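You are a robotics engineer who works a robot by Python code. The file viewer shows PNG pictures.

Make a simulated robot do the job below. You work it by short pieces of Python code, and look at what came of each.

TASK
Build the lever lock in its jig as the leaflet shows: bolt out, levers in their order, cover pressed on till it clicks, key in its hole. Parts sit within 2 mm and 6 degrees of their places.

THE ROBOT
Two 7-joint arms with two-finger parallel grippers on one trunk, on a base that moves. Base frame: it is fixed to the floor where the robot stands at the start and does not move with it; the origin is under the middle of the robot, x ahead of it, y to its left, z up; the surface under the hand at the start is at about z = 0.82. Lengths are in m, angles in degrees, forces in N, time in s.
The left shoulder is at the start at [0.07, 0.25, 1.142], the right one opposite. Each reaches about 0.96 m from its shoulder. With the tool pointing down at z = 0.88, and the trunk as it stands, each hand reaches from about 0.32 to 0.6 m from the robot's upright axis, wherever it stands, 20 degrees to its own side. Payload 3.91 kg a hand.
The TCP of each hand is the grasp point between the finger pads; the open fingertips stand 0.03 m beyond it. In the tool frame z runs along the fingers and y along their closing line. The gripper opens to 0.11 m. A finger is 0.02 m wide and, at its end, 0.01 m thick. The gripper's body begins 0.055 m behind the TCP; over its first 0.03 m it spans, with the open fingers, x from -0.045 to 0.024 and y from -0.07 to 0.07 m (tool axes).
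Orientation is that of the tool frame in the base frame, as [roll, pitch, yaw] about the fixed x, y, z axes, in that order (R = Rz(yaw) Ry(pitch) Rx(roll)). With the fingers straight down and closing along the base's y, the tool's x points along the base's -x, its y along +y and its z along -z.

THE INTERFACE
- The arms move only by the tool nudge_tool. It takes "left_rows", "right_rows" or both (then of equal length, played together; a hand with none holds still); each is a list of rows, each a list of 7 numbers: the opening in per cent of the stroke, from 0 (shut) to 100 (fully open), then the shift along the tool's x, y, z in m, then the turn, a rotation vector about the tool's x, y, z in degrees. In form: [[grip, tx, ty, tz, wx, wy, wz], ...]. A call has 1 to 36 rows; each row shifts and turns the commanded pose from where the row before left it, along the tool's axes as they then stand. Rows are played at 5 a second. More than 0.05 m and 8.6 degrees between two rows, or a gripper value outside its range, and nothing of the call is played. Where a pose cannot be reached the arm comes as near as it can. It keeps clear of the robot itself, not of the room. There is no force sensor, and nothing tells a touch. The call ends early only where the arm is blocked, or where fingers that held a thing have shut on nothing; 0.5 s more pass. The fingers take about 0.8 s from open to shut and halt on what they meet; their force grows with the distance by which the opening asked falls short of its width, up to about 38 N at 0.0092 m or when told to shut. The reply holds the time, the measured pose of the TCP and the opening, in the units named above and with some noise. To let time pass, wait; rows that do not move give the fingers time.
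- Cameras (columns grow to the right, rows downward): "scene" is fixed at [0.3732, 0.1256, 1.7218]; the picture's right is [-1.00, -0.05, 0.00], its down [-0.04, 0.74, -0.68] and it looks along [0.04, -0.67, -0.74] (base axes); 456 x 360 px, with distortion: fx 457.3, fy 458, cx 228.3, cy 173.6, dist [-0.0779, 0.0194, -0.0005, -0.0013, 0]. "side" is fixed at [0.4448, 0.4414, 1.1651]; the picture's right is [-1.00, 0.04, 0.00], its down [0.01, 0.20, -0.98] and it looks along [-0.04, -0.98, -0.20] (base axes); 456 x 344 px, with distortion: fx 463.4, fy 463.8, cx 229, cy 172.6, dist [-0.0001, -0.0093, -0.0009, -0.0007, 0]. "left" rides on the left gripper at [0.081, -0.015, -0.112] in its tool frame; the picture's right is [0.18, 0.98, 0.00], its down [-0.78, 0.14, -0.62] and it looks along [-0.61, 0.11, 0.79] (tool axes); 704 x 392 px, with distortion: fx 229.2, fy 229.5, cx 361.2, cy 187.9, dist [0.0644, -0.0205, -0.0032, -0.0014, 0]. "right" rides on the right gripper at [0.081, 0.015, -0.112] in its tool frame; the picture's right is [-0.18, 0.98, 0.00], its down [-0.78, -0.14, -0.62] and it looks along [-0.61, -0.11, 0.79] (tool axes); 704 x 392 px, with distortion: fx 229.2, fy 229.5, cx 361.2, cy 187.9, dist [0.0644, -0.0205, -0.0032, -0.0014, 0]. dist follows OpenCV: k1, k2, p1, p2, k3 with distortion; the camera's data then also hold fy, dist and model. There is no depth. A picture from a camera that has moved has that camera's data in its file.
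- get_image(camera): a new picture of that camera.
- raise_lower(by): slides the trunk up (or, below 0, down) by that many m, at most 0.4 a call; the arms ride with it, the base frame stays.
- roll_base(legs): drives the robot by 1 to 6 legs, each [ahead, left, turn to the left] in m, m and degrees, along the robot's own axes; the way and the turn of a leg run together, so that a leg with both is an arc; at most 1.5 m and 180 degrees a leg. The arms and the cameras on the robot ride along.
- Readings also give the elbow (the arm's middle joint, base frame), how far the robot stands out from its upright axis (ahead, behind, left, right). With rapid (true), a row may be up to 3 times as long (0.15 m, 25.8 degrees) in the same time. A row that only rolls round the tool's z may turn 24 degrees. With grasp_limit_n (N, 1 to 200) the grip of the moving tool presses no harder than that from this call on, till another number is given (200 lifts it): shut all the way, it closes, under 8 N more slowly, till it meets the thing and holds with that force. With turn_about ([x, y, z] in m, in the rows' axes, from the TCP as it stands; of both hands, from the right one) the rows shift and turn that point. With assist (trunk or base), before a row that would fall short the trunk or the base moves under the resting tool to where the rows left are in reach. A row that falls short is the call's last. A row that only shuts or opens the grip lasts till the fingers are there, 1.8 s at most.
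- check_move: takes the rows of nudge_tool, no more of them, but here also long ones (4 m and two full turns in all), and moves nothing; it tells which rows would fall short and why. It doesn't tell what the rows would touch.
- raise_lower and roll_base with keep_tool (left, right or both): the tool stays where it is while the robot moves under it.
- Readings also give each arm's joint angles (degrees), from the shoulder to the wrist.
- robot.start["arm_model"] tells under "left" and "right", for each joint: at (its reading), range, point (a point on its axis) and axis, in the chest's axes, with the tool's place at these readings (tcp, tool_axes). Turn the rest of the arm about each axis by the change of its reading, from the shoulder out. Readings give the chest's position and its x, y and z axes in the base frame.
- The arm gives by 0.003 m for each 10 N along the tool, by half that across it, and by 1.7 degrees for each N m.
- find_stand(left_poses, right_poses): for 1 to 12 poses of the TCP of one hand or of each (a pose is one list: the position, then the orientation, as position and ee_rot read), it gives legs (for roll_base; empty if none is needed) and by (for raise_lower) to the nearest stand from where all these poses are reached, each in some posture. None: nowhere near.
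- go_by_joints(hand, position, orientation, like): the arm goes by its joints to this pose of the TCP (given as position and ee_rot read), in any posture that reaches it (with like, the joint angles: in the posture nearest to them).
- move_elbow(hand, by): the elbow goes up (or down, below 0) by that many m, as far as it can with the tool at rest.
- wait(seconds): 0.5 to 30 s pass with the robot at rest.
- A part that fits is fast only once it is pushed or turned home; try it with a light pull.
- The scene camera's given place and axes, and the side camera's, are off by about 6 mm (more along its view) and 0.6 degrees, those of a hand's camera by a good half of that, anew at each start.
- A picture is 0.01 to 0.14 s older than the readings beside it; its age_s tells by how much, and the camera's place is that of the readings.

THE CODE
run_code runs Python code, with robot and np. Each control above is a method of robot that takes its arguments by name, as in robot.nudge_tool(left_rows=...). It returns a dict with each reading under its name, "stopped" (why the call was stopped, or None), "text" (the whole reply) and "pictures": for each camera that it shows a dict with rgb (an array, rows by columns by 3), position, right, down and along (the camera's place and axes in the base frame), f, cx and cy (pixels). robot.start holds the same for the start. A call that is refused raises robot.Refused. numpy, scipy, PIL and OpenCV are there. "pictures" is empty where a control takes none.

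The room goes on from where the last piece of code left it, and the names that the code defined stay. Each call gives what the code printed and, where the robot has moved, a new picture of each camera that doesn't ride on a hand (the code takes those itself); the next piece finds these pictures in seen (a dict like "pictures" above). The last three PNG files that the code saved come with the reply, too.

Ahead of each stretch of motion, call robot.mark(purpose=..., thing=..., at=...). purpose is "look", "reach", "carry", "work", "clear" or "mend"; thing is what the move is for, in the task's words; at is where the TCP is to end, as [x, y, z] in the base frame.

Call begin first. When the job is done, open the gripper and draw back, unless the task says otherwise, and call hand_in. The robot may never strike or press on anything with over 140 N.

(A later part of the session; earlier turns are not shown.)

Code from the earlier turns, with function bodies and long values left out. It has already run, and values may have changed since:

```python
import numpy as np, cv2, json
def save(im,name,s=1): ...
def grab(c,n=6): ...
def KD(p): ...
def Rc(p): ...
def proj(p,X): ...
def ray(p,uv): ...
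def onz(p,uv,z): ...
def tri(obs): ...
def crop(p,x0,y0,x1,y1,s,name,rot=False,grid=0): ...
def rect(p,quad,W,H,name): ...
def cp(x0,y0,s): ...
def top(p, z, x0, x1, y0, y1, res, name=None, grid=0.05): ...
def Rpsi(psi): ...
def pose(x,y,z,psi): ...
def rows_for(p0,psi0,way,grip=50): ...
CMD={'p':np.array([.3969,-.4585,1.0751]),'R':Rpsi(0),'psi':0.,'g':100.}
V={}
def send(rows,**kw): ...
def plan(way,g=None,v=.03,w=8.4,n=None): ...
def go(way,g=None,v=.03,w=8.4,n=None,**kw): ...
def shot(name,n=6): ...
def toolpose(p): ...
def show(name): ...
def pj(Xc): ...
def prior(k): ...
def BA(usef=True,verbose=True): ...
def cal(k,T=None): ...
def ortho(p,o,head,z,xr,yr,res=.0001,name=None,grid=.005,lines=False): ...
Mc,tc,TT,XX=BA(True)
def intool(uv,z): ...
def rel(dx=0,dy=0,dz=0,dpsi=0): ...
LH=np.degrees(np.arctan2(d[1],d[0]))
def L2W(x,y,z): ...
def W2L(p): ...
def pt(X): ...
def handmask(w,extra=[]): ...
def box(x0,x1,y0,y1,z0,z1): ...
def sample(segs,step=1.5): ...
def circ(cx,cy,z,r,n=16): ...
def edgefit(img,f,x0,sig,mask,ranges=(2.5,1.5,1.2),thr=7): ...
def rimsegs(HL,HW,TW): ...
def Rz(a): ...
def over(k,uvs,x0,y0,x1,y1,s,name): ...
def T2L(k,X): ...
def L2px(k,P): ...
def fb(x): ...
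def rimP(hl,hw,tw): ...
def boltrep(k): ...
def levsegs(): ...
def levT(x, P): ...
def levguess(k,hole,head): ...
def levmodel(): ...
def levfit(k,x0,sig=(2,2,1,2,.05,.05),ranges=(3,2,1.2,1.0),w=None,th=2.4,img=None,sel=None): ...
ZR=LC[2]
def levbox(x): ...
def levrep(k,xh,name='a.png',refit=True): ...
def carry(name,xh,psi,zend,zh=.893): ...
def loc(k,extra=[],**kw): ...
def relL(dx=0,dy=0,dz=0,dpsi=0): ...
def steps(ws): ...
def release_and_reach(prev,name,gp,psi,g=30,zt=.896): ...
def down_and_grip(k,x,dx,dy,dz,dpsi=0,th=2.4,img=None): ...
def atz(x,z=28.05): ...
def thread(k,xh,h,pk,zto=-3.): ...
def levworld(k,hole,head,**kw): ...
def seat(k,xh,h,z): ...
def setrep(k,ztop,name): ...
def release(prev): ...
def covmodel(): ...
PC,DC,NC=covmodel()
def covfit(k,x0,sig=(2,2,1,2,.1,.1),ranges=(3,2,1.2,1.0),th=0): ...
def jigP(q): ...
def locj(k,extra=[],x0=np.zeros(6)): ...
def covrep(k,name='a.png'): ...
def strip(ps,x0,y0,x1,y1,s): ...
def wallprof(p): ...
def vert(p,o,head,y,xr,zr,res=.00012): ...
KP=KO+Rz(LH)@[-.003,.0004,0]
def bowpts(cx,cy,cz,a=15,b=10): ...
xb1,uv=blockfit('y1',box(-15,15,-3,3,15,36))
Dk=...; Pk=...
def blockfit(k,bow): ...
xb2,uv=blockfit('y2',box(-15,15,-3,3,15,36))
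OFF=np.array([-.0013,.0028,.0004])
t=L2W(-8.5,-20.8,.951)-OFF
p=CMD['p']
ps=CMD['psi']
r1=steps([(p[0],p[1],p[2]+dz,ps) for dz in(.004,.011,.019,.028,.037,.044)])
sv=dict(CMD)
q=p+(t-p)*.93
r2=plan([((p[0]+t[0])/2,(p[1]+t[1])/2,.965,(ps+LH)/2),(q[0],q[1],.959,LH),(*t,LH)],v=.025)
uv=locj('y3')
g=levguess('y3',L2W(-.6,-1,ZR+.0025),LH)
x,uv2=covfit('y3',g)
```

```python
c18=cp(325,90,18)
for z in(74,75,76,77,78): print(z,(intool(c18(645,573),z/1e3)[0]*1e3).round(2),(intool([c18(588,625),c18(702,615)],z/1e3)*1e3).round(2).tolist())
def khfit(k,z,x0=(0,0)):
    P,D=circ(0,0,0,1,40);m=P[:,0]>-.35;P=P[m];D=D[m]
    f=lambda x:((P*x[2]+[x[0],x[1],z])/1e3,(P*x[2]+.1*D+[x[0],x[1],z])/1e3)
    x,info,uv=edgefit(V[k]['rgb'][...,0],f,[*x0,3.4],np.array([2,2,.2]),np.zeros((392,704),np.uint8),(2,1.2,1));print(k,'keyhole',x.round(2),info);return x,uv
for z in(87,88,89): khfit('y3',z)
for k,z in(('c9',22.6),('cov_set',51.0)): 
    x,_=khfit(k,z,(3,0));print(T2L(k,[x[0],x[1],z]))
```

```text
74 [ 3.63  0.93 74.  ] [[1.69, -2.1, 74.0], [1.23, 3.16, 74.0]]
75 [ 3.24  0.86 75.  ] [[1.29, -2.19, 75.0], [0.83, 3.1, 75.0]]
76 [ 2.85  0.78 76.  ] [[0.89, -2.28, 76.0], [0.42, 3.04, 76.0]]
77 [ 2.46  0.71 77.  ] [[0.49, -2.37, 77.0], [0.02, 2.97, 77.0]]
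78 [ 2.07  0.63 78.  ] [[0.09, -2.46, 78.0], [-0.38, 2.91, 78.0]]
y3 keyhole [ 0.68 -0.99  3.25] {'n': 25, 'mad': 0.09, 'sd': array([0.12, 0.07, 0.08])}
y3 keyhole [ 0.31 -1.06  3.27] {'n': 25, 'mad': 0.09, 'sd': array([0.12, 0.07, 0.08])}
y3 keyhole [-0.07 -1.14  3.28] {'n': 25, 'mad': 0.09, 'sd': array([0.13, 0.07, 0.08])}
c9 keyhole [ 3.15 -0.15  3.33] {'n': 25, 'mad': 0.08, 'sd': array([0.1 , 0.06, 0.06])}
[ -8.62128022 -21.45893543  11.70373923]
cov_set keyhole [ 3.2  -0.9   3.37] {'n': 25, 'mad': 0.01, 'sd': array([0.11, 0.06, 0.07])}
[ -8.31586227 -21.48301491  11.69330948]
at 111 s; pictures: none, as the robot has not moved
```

```python
def keyrep(k,name='a.png'):
    locj(k);z=W2L(TT[k][0])[2]-11.8;g=levguess(k,L2W(-.6,-1,ZR+.003),LH);x,uv2=covfit(k,g)
    t,R=TT[k];print('keyhole by jig',(R.T@(L2W(-8.5,-21.45,ZR+.0117)-t)*1e3).round(2))
    xk,uv=khfit(k,z,(0,0));over(k,[uv,pt(circ(.15,.45,76,2.7,24)[0]/1e3)],325,90,395,160,16,name);return xk,z
r=go([rel(.1,-1.3,9.5,-.3)],n=3);shot('y4');print(keyrep('y4'))
```

```text
t 111.9 stopped None cmd [ 0.4416 -0.5225  0.9411] -113.78 meas [0.4405, -0.5195, 0.9432] [-180.0, 0.0, 66.2] w 0.0036 q7 -42.2
y4 d [-0.14 -0.43  0.83  0.02 -0.01  0.04] {'n': 178, 'mad': 0.18, 'sd': array([0.12, 0.13, 0.18, 0.06, 0.06, 0.06])} TCP in lock [ -8.32 -22.1   90.33] yaw-LH -0.24 true-cmd [-1.41  2.55  2.3 ]
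y4 cover [ -7.12  21.43  85.29 179.97   0.65   0.19] {'n': 182, 'mad': 0.19, 'sd': array([0.06, 0.04, 0.19, 0.06, 0.17, 0.1 ])} boss [-3.13  1.42 85.31]
keyhole by jig [ 0.24  0.91 78.63]
y4 keyhole [0.03 0.82 3.5 ] {'n': 25, 'mad': 0.1, 'sd': array([0.13, 0.08, 0.08])}
(array([0.02754216, 0.82274462, 3.50489161]), np.float64(78.53282880812543))
at 112 s; pictures: scene, side, a.png
```

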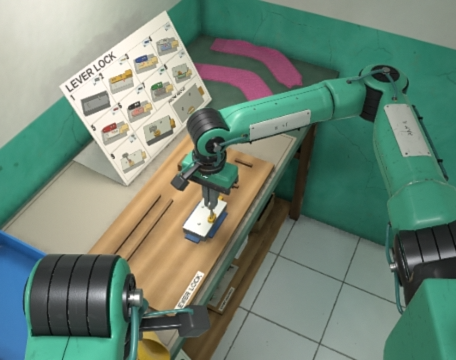

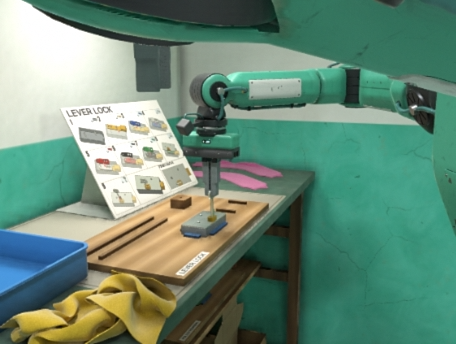

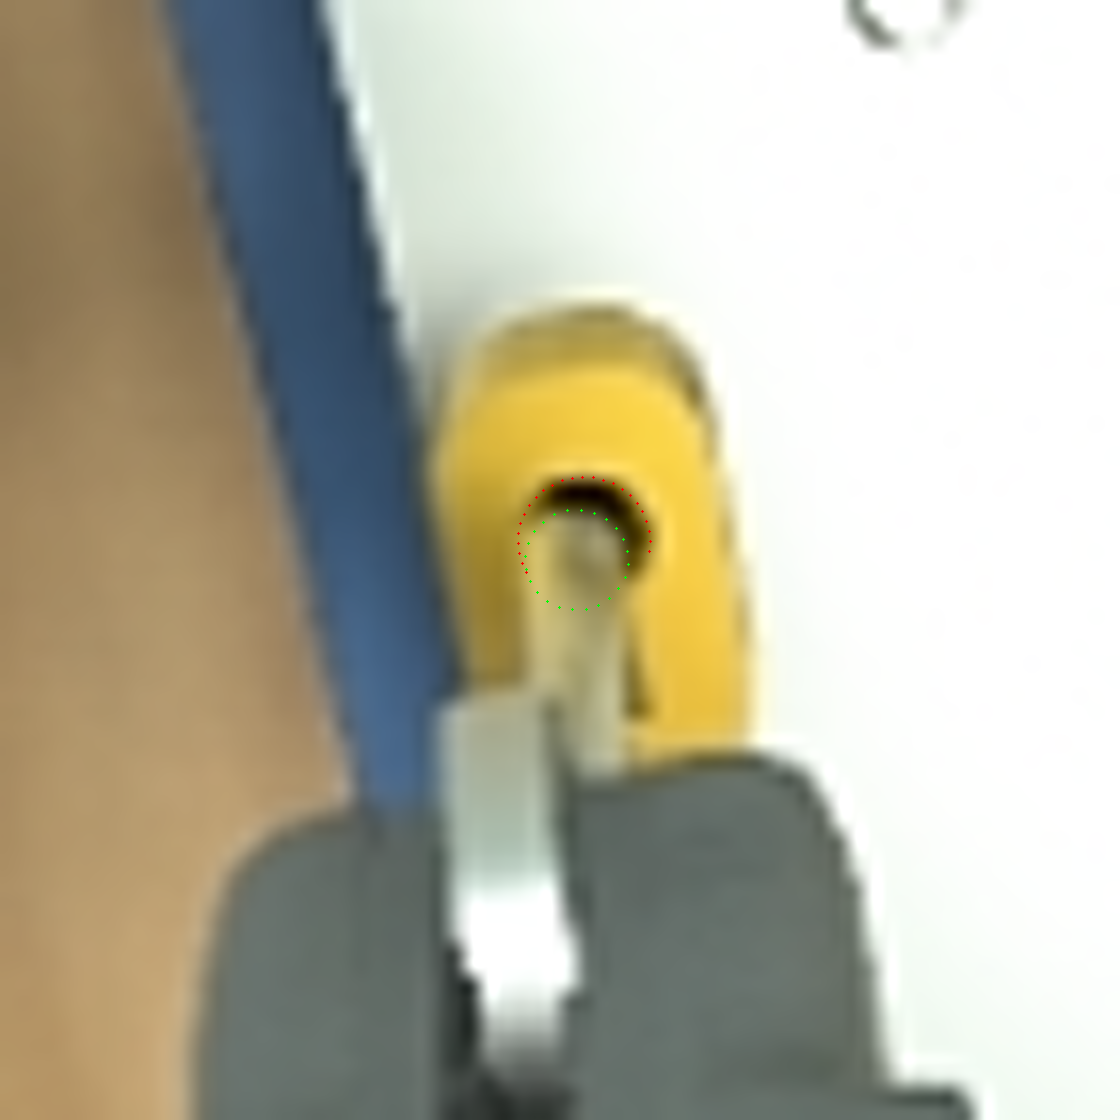

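```python
r=send(steps([rel(0,.25,.7),rel(0,.25,3.3),rel(0,.25,6.5)]));shot('y5');print(keyrep('y5'))
```

```text
t 112.8 stopped None cmd [ 0.4418 -0.5226  0.9346] -113.78 meas [0.4396, -0.5202, 0.9369] [-180.0, -0.2, 66.2] w 0.0036 q7 -42.4
y5 d [-0.28  0.22  0.16  0.01  0.    0.1 ] {'n': 174, 'mad': 0.19, 'sd': array([0.11, 0.11, 0.17, 0.06, 0.06, 0.06])} TCP in lock [ -8.28 -22.    83.87] yaw-LH -0.17 true-cmd [-1.56  2.57  2.34]
y5 cover [ -7.5   21.    79.43 179.94   0.49  -0.  ] {'n': 185, 'mad': 0.19, 'sd': array([0.06, 0.04, 0.19, 0.05, 0.16, 0.1 ])} boss [-3.53  1.   79.39]
keyhole by jig [ 0.01  0.55 72.17]
y5 keyhole [0.04 0.43 3.49] {'n': 22, 'mad': 0.09, 'sd': array([0.14, 0.08, 0.09])}
(array([0.03964767, 0.42718522, 3.48647488]), np.float64(72.07054017390693))
at 113 s; pictures: scene, side, a.png
```

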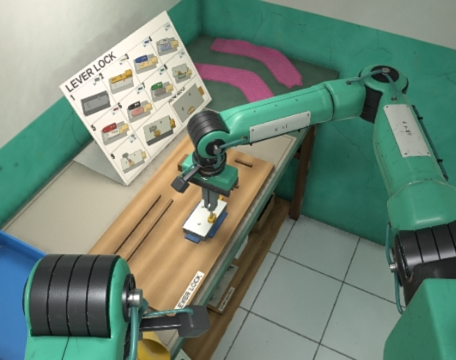

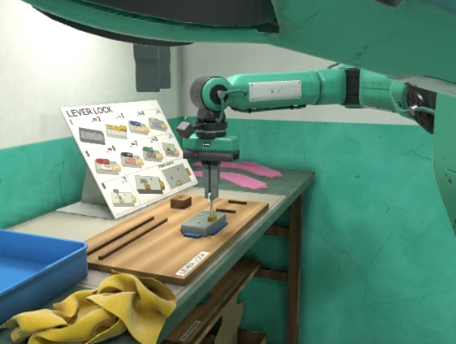

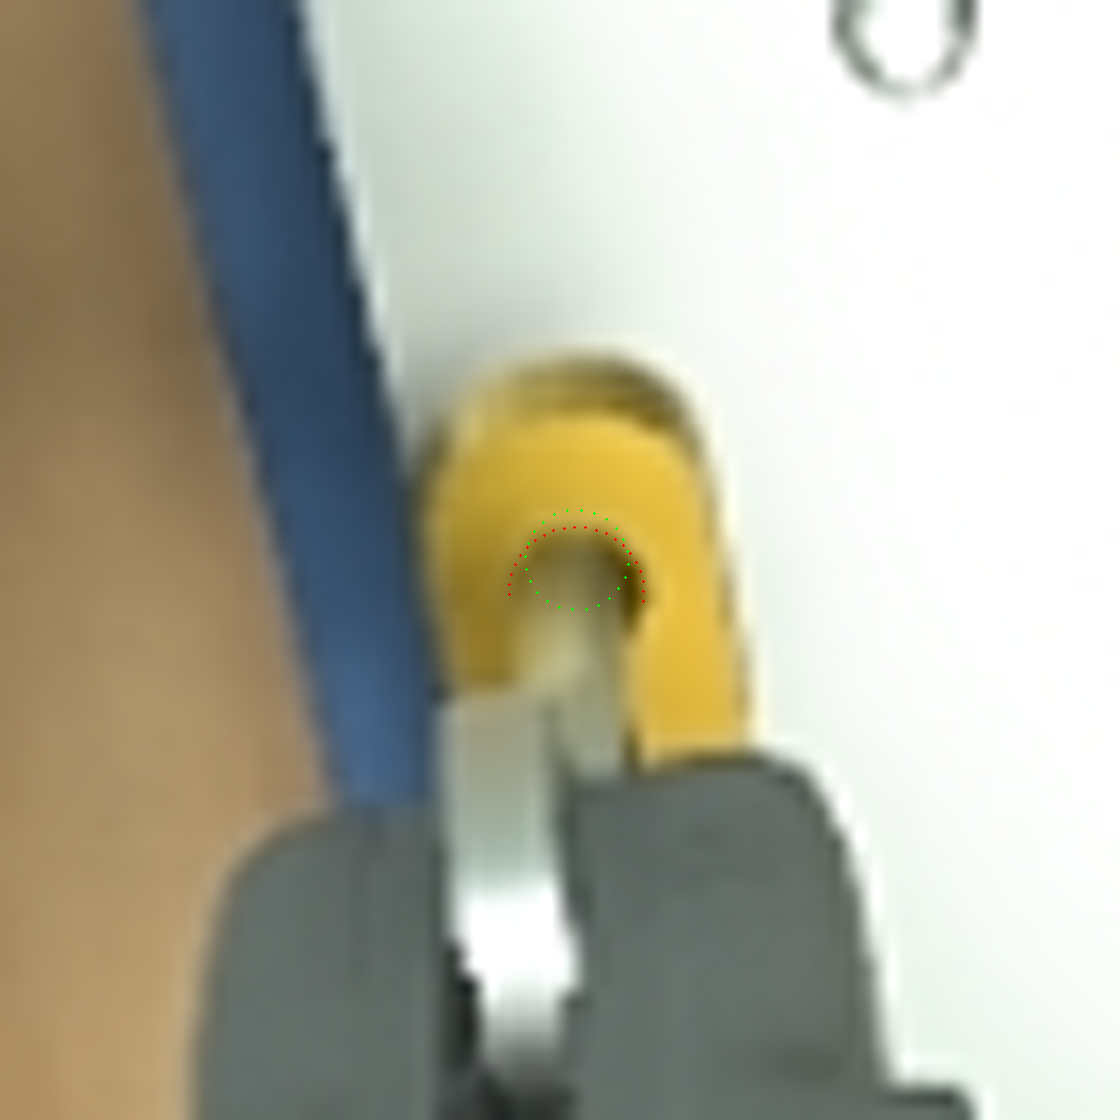

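```python
r=go([rel(0,.1,10)],n=3);shot('y6');locj('y6');z=W2L(TT['y6'][0])[2]
if z<75:
    r=go([rel(0,.1,14.6)],n=4);shot('y7');locj('y7');print(covfit('y7',levguess('y7',L2W(-.6,-1,ZR+.003),LH))[0])
    crop(V['y7'],270,0,510,210,5,'a.png')
crop(grab('side',10),175,160,245,240,12,'c.png')
```

```text
t 113.9 stopped None cmd [ 0.4419 -0.5226  0.9246] -113.78 meas [0.4418, -0.5193, 0.927] [179.9, -0.1, 66.2] w 0.0036 q7 -42.2
y6 d [-1.02 -0.01  0.9   0.    0.01  0.2 ] {'n': 167, 'mad': 0.1, 'sd': array([0.11, 0.1 , 0.15, 0.06, 0.06, 0.06])} TCP in lock [ -8.37 -22.16  73.5 ] yaw-LH -0.05 true-cmd [-1.77  2.76  1.97]
t 114.8 stopped None cmd [ 0.442  -0.5227  0.91  ] -113.78 meas [0.4403, -0.5196, 0.9169] [179.8, -0.1, 66.2] w 0.0036 q7 -42.1
y7 d [-0.02 -0.11 -0.45  0.03 -0.02 -0.04] {'n': 161, 'mad': 0.12, 'sd': array([0.1 , 0.11, 0.14, 0.07, 0.06, 0.07])} TCP in lock [ -8.51 -22.32  63.28] yaw-LH -0.3 true-cmd [-1.95  2.99  6.35]
y7 cover [ -7.52  21.01  59.05 179.95   0.34  -0.2 ] {'n': 185, 'mad': 0.2, 'sd': array([0.05, 0.04, 0.15, 0.05, 0.13, 0.1 ])} boss [-3.53  1.   58.95]
[ -7.51652339  21.0054717   59.04703607 179.95489465   0.34496797  -0.20168609]
at 115 s; pictures: scene, side, a.png, c.png
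```

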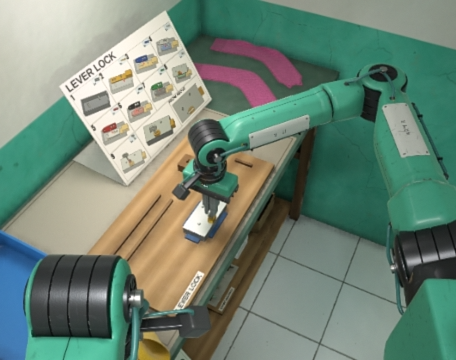

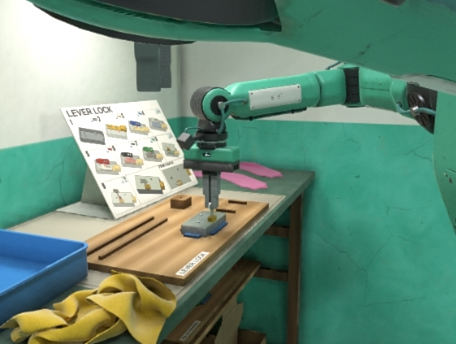

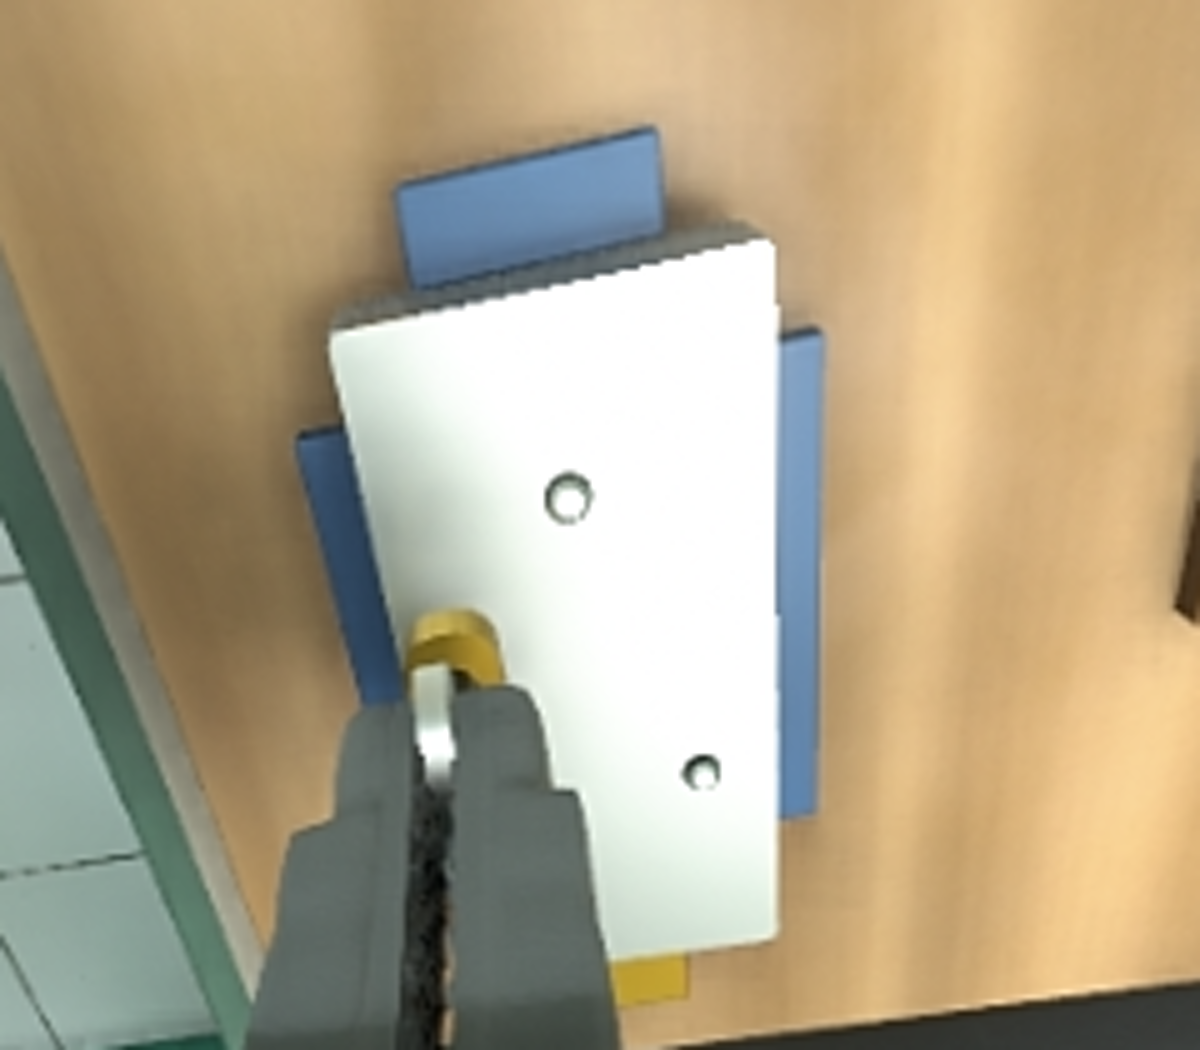

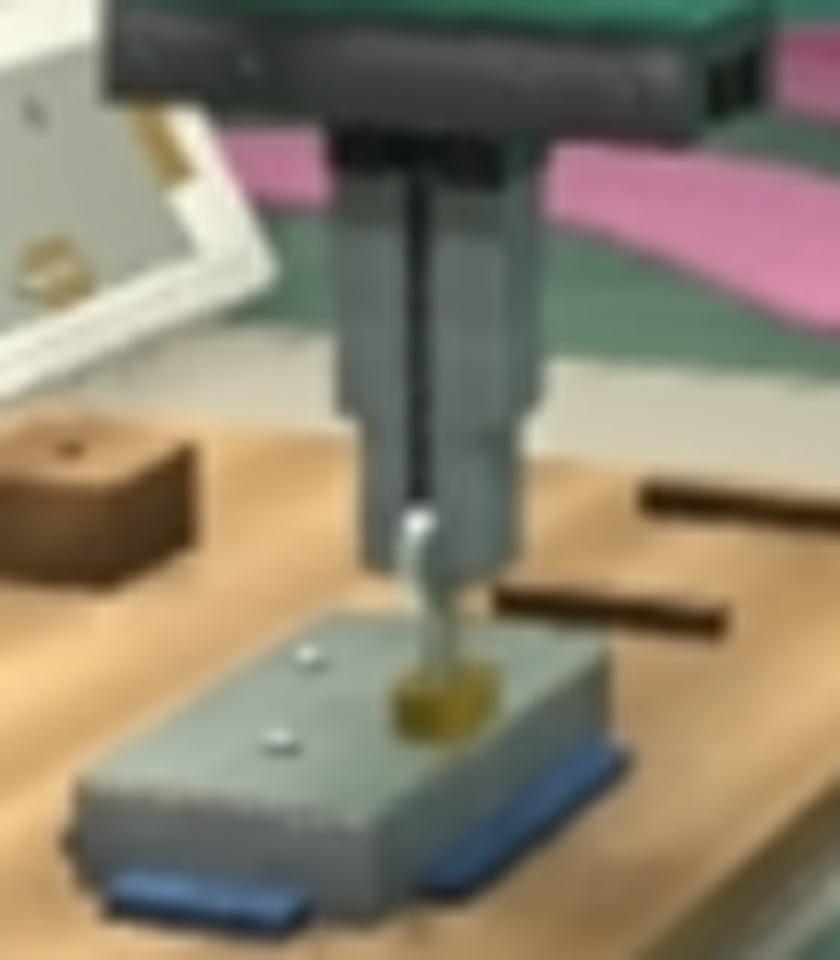

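```python
crop(V['y0'],460,90,600,205,10,'a.png',grid=10)
crop(V['y1'],460,90,620,205,9,'b.png',grid=10)
crop(V['v4'],60,90,270,230,7,'c.png',grid=10)
```

```text
at 115 s; pictures: a.png, b.png, c.png
```

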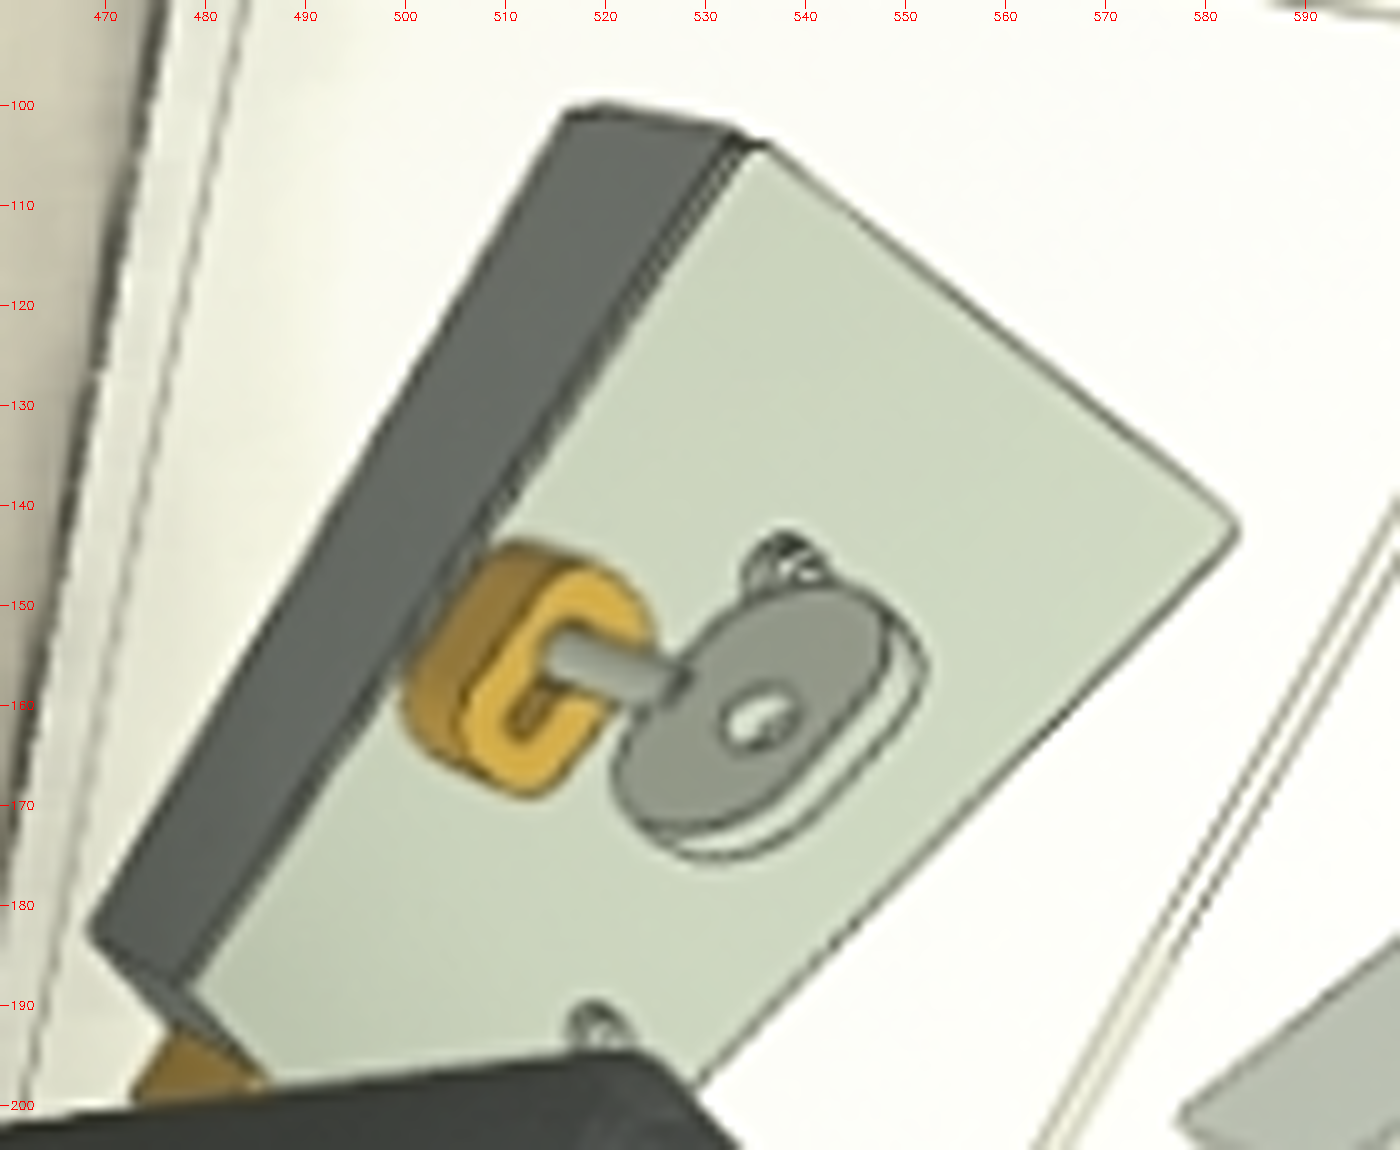

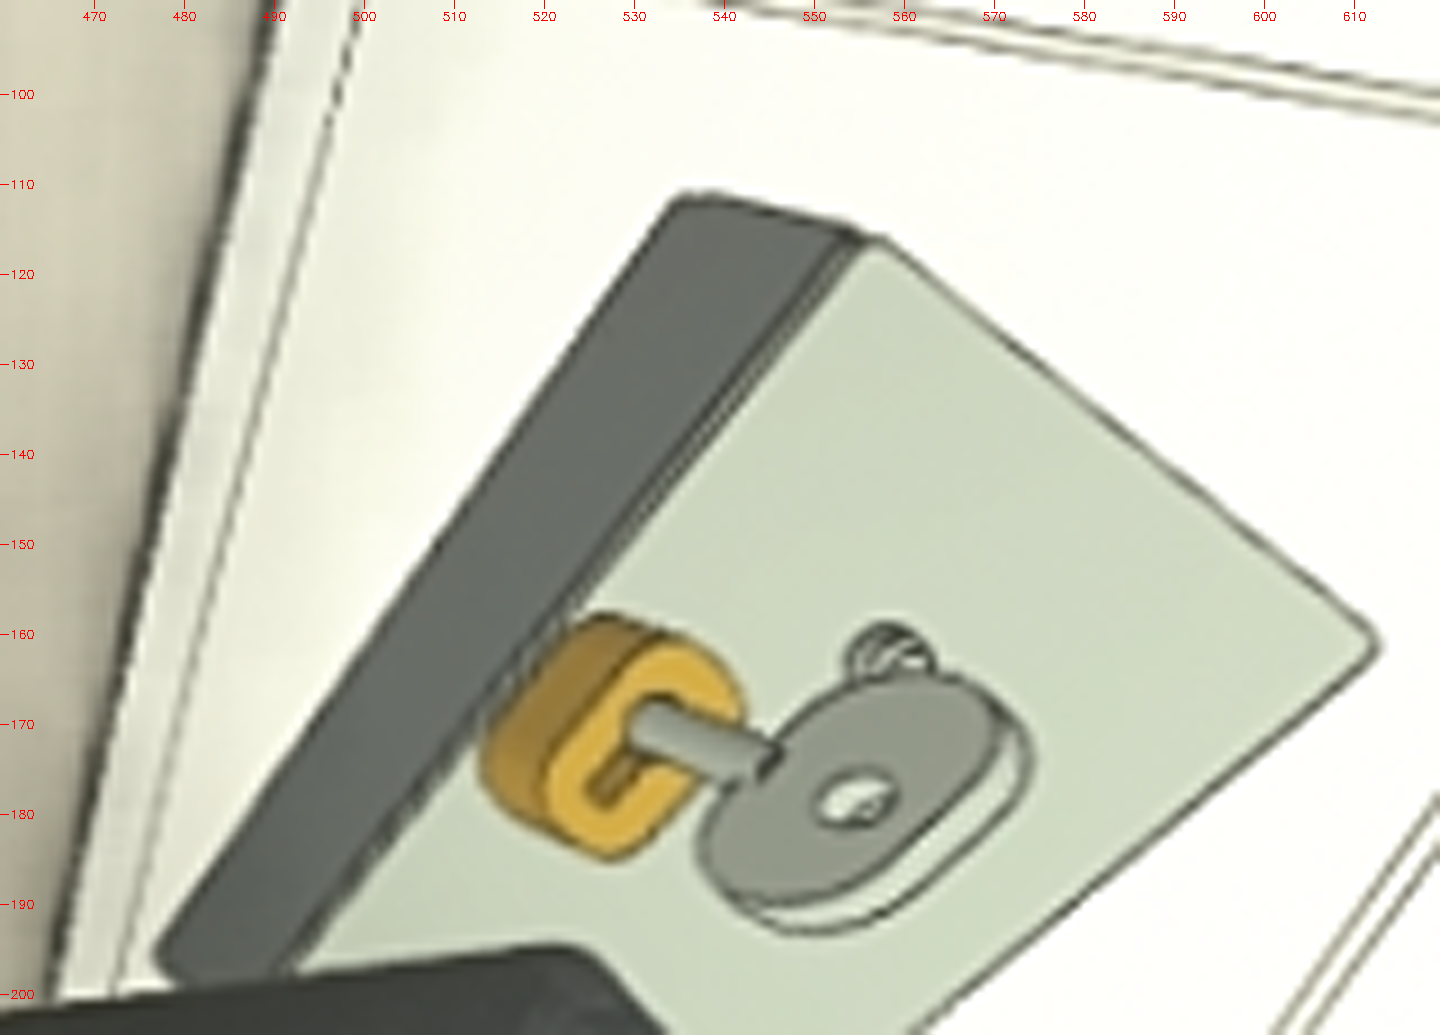

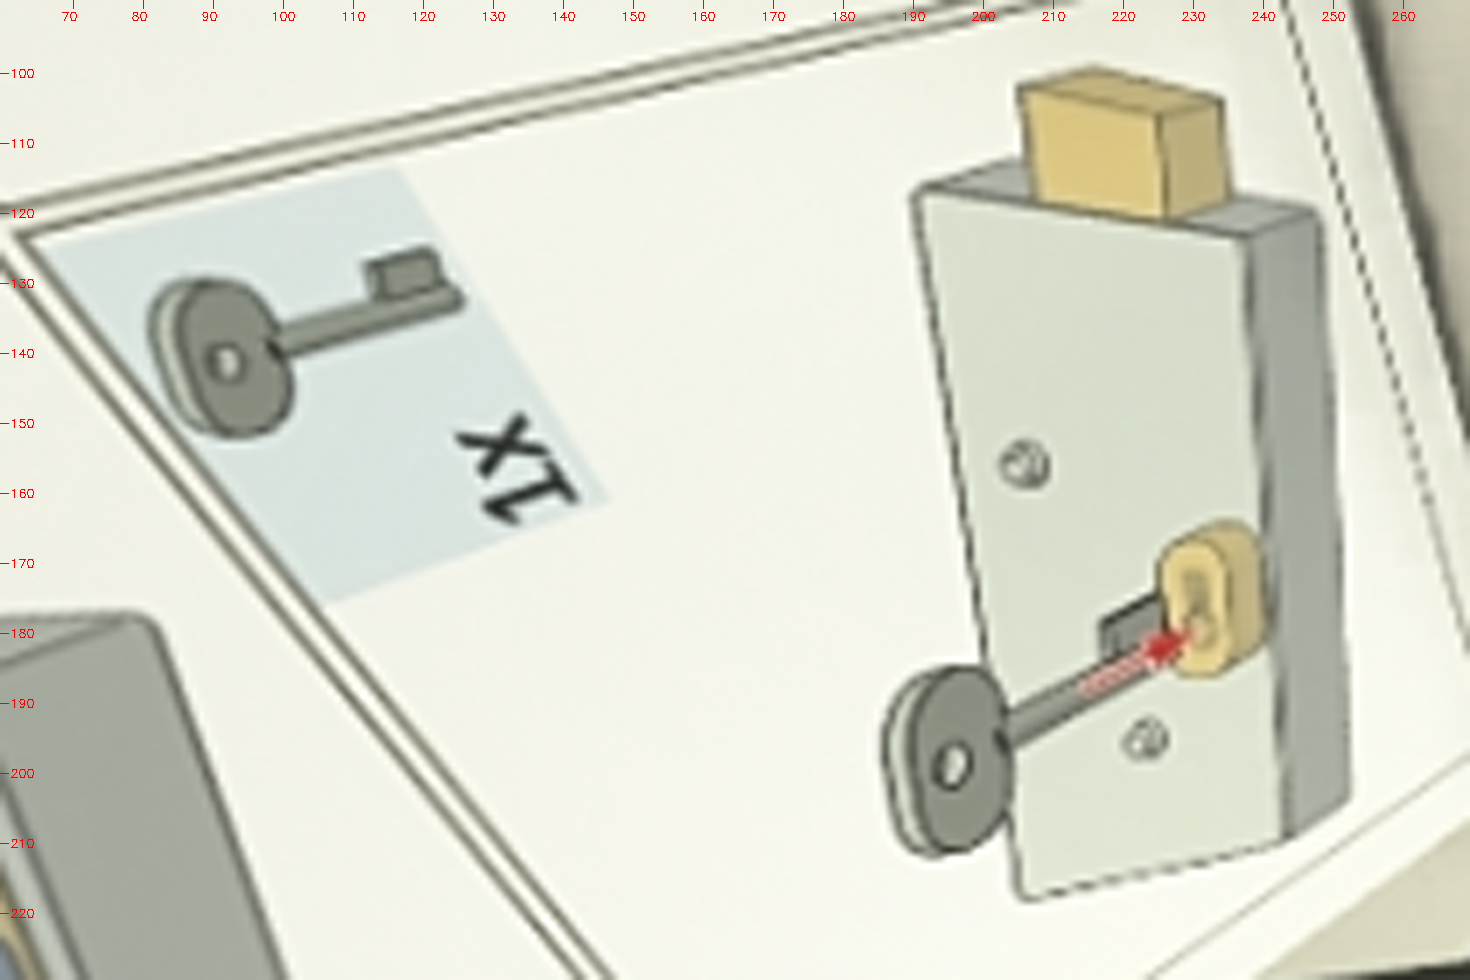

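```python
p=shot('y8')
crop(p,0,0,704,392,2,'a.png')
crop(V['y0'],460,90,600,210,10,'b.png')
s=grab('side',4)
crop(s,170,140,290,260,7,'c.png')
```

```text
at 115 s; pictures: a.png, b.png, c.png
```

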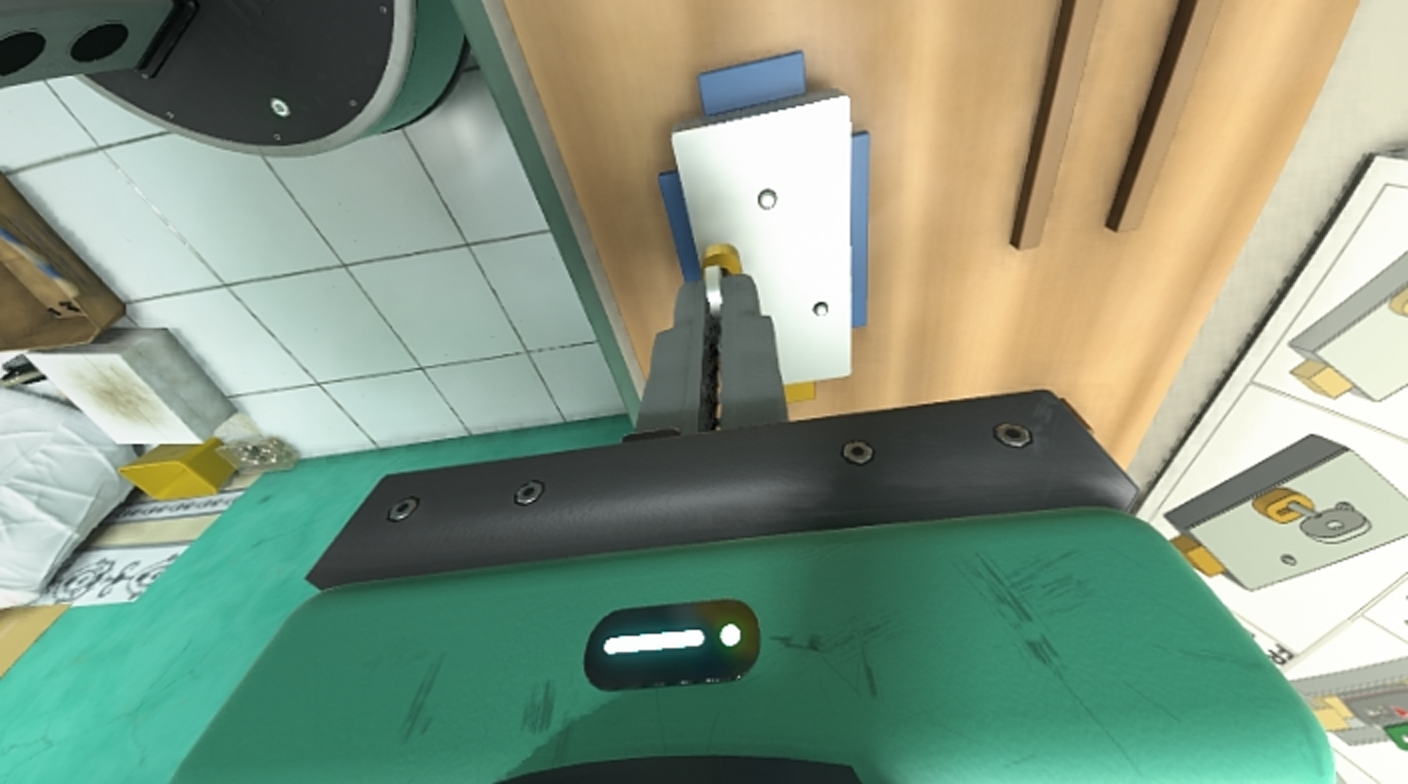

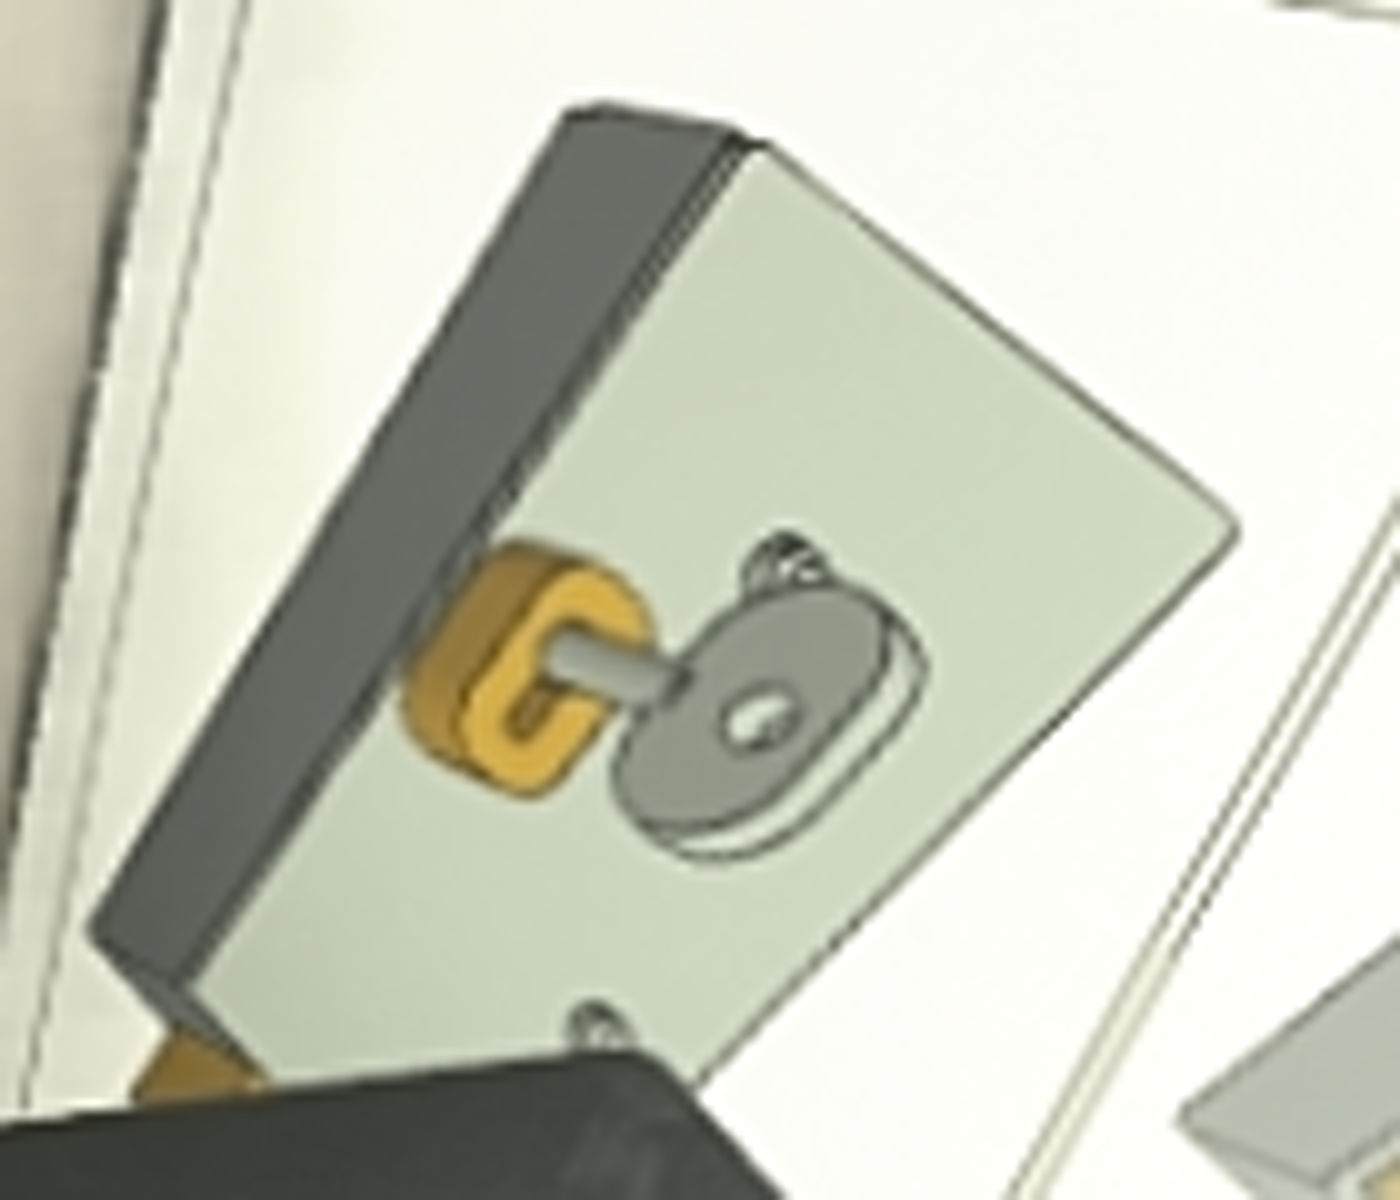

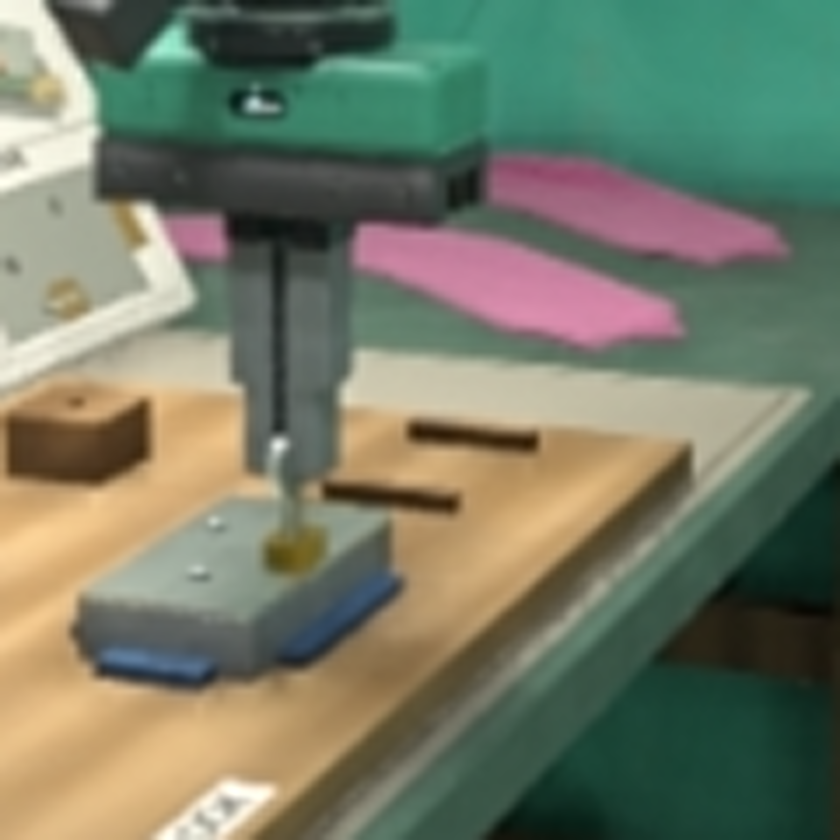

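```python
crop(V['y8'],575,205,704,310,10,'a.png')
```

```text
at 115 s; pictures: a.png
```

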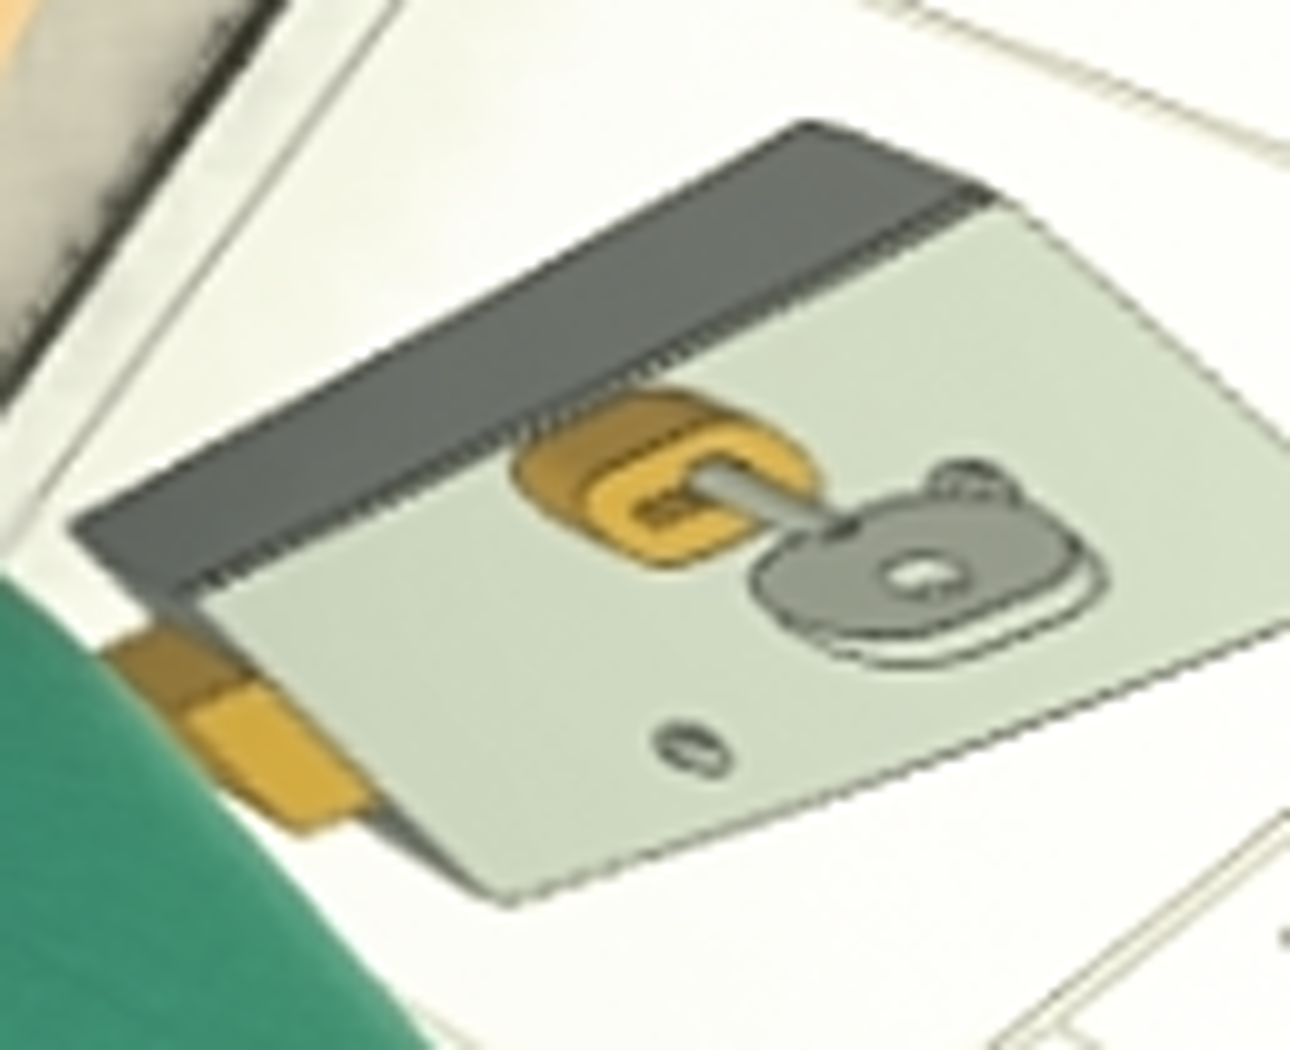

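```python
print(PC.min(0),PC.max(0))
from scipy.optimize import least_squares
def und(p,uv):
    K,D=KD(p);return cv2.undistortPointsIter(np.array(uv,float).reshape(-1,1,2),K,D,None,None,(3,50,1e-9)).reshape(-1,2)
xa,ya=PC[:,0].min(),PC[:,1].min();xb,yb=PC[:,0].max(),PC[:,1].max()
c0=cp(460,90,10);c8=cp(575,205,10)
# common points for the plane map y8 -> y0
A0=[(757,142),(188,990),(573,100),(88,932),(761,718),(568,650),(785,572),(600,1035)]
A8=[(1003,198),(195,600),(808,116),(68,528),(922,577),(712,480),(974,487),(692,750)]
u0=und(V['y0'],[c0(*a) for a in A0]);u8=und(V['y8'],[c8(*a) for a in A8])
H,_=cv2.findHomography(u8,u0);m=lambda u:cv2.perspectiveTransform(u.reshape(-1,1,2),H).reshape(-1,2)
print(((m(u8)-u0)*2290).round(0))
for ct in (2.0,2.5):
    X=np.array([[xa,ya,ct],[xb,ya,ct],[xa,ya,-19],[xb,ya,-19],[xa,yb,ct],[xb,yb,ct]])
    U=np.r_[u0[:4],und(V['y0'],[c0(1245,526)]),m(und(V['y8'],[c8(505,910)]))]
    def pr(P,X): h=np.c_[X/50,np.ones(len(X))]@np.r_[P[:11],1].reshape(3,4).T;return h[:,:2]/h[:,2:]
    def res(P):
        kx,ky,zb,zh=P[11:]
        return np.r_[(pr(P,X)-U).ravel()*2290/4,(pr(P,np.array([[kx,ky,zb],[kx,ky-2,zh]]))-u0[[5,4]]).ravel()*2290/5,(kx+8.5)/.4,(ky+21.45)/.4,(zb-ct-9)/.6]
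    A=np.linalg.lstsq(np.c_[X/50,np.ones(6)],U,rcond=None)[0].T
    r=least_squares(res,np.r_[A.ravel(),0,0,0,-8.5,-21.45,11,36]);C=np.linalg.pinv(r.jac.T@r.jac)
    print(ct,r.x[11:].round(1),np.sqrt(np.diag(C))[11:].round(1),r.fun.round(1))
```

```text
[-55.85 -28.85   0.  ] [55.85 28.85  0.  ]
[[-1. -0.]
 [ 3. -1.]
 [ 2.  0.]
 [-3.  0.]
 [-2. -1.]
 [-3.  3.]
 [ 1. -2.]
 [ 2.  1.]]
2.0 [ -8.4 -21.5  10.8  36.7] [0.4 0.4 0.5 1.4] [-0.8 -0.3  0.6  0.6  0.5  0.2 -0.5 -0.3  0.2  0.2 -0.3 -0.2  0.5 -0.2 -0.   0.   0.3 -0.2 -0.3]
2.5 [ -8.4 -21.5  11.4  37.8] [0.4 0.4 0.5 1.4] [-0.7 -0.3  0.6  0.6  0.5  0.2 -0.5 -0.3  0.1  0.2 -0.3 -0.2  0.4 -0.2 -0.   0.   0.3 -0.1 -0.2]
at 115 s; pictures: none, as the robot has not moved
```

```python
robot.mark(purpose='clear',thing='key',at=[float(CMD['p'][0]),float(CMD['p'][1]),0.950])
send([[0,0,0,-.002,0,0,0],[0,0,0,-.002,0,0,0],[22,0,0,0,0,0,0],[22,0,0,-.006,0,0,0],[30,0,0,-.012,0,0,0],[45,0,0,-.012,0,0,0],[55,0,0,-.006,0,0,0]])
p=shot('y9',8)
crop(p,280,40,480,220,6,'a.png',grid=20)
s=grab('side',8);V['side9']=s
crop(s,170,180,250,250,12,'b.png',grid=10)
s=grab('scene',8);V['scene9']=s
```

```text
t 116.9 stopped None cmd [ 0.442  -0.5227  0.95  ] -113.78 meas [0.4418, -0.5207, 0.9535] [179.9, -0.2, 66.2] w 0.0611 q7 -42.4
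at 117 s; pictures: scene, side, a.png, b.png
```

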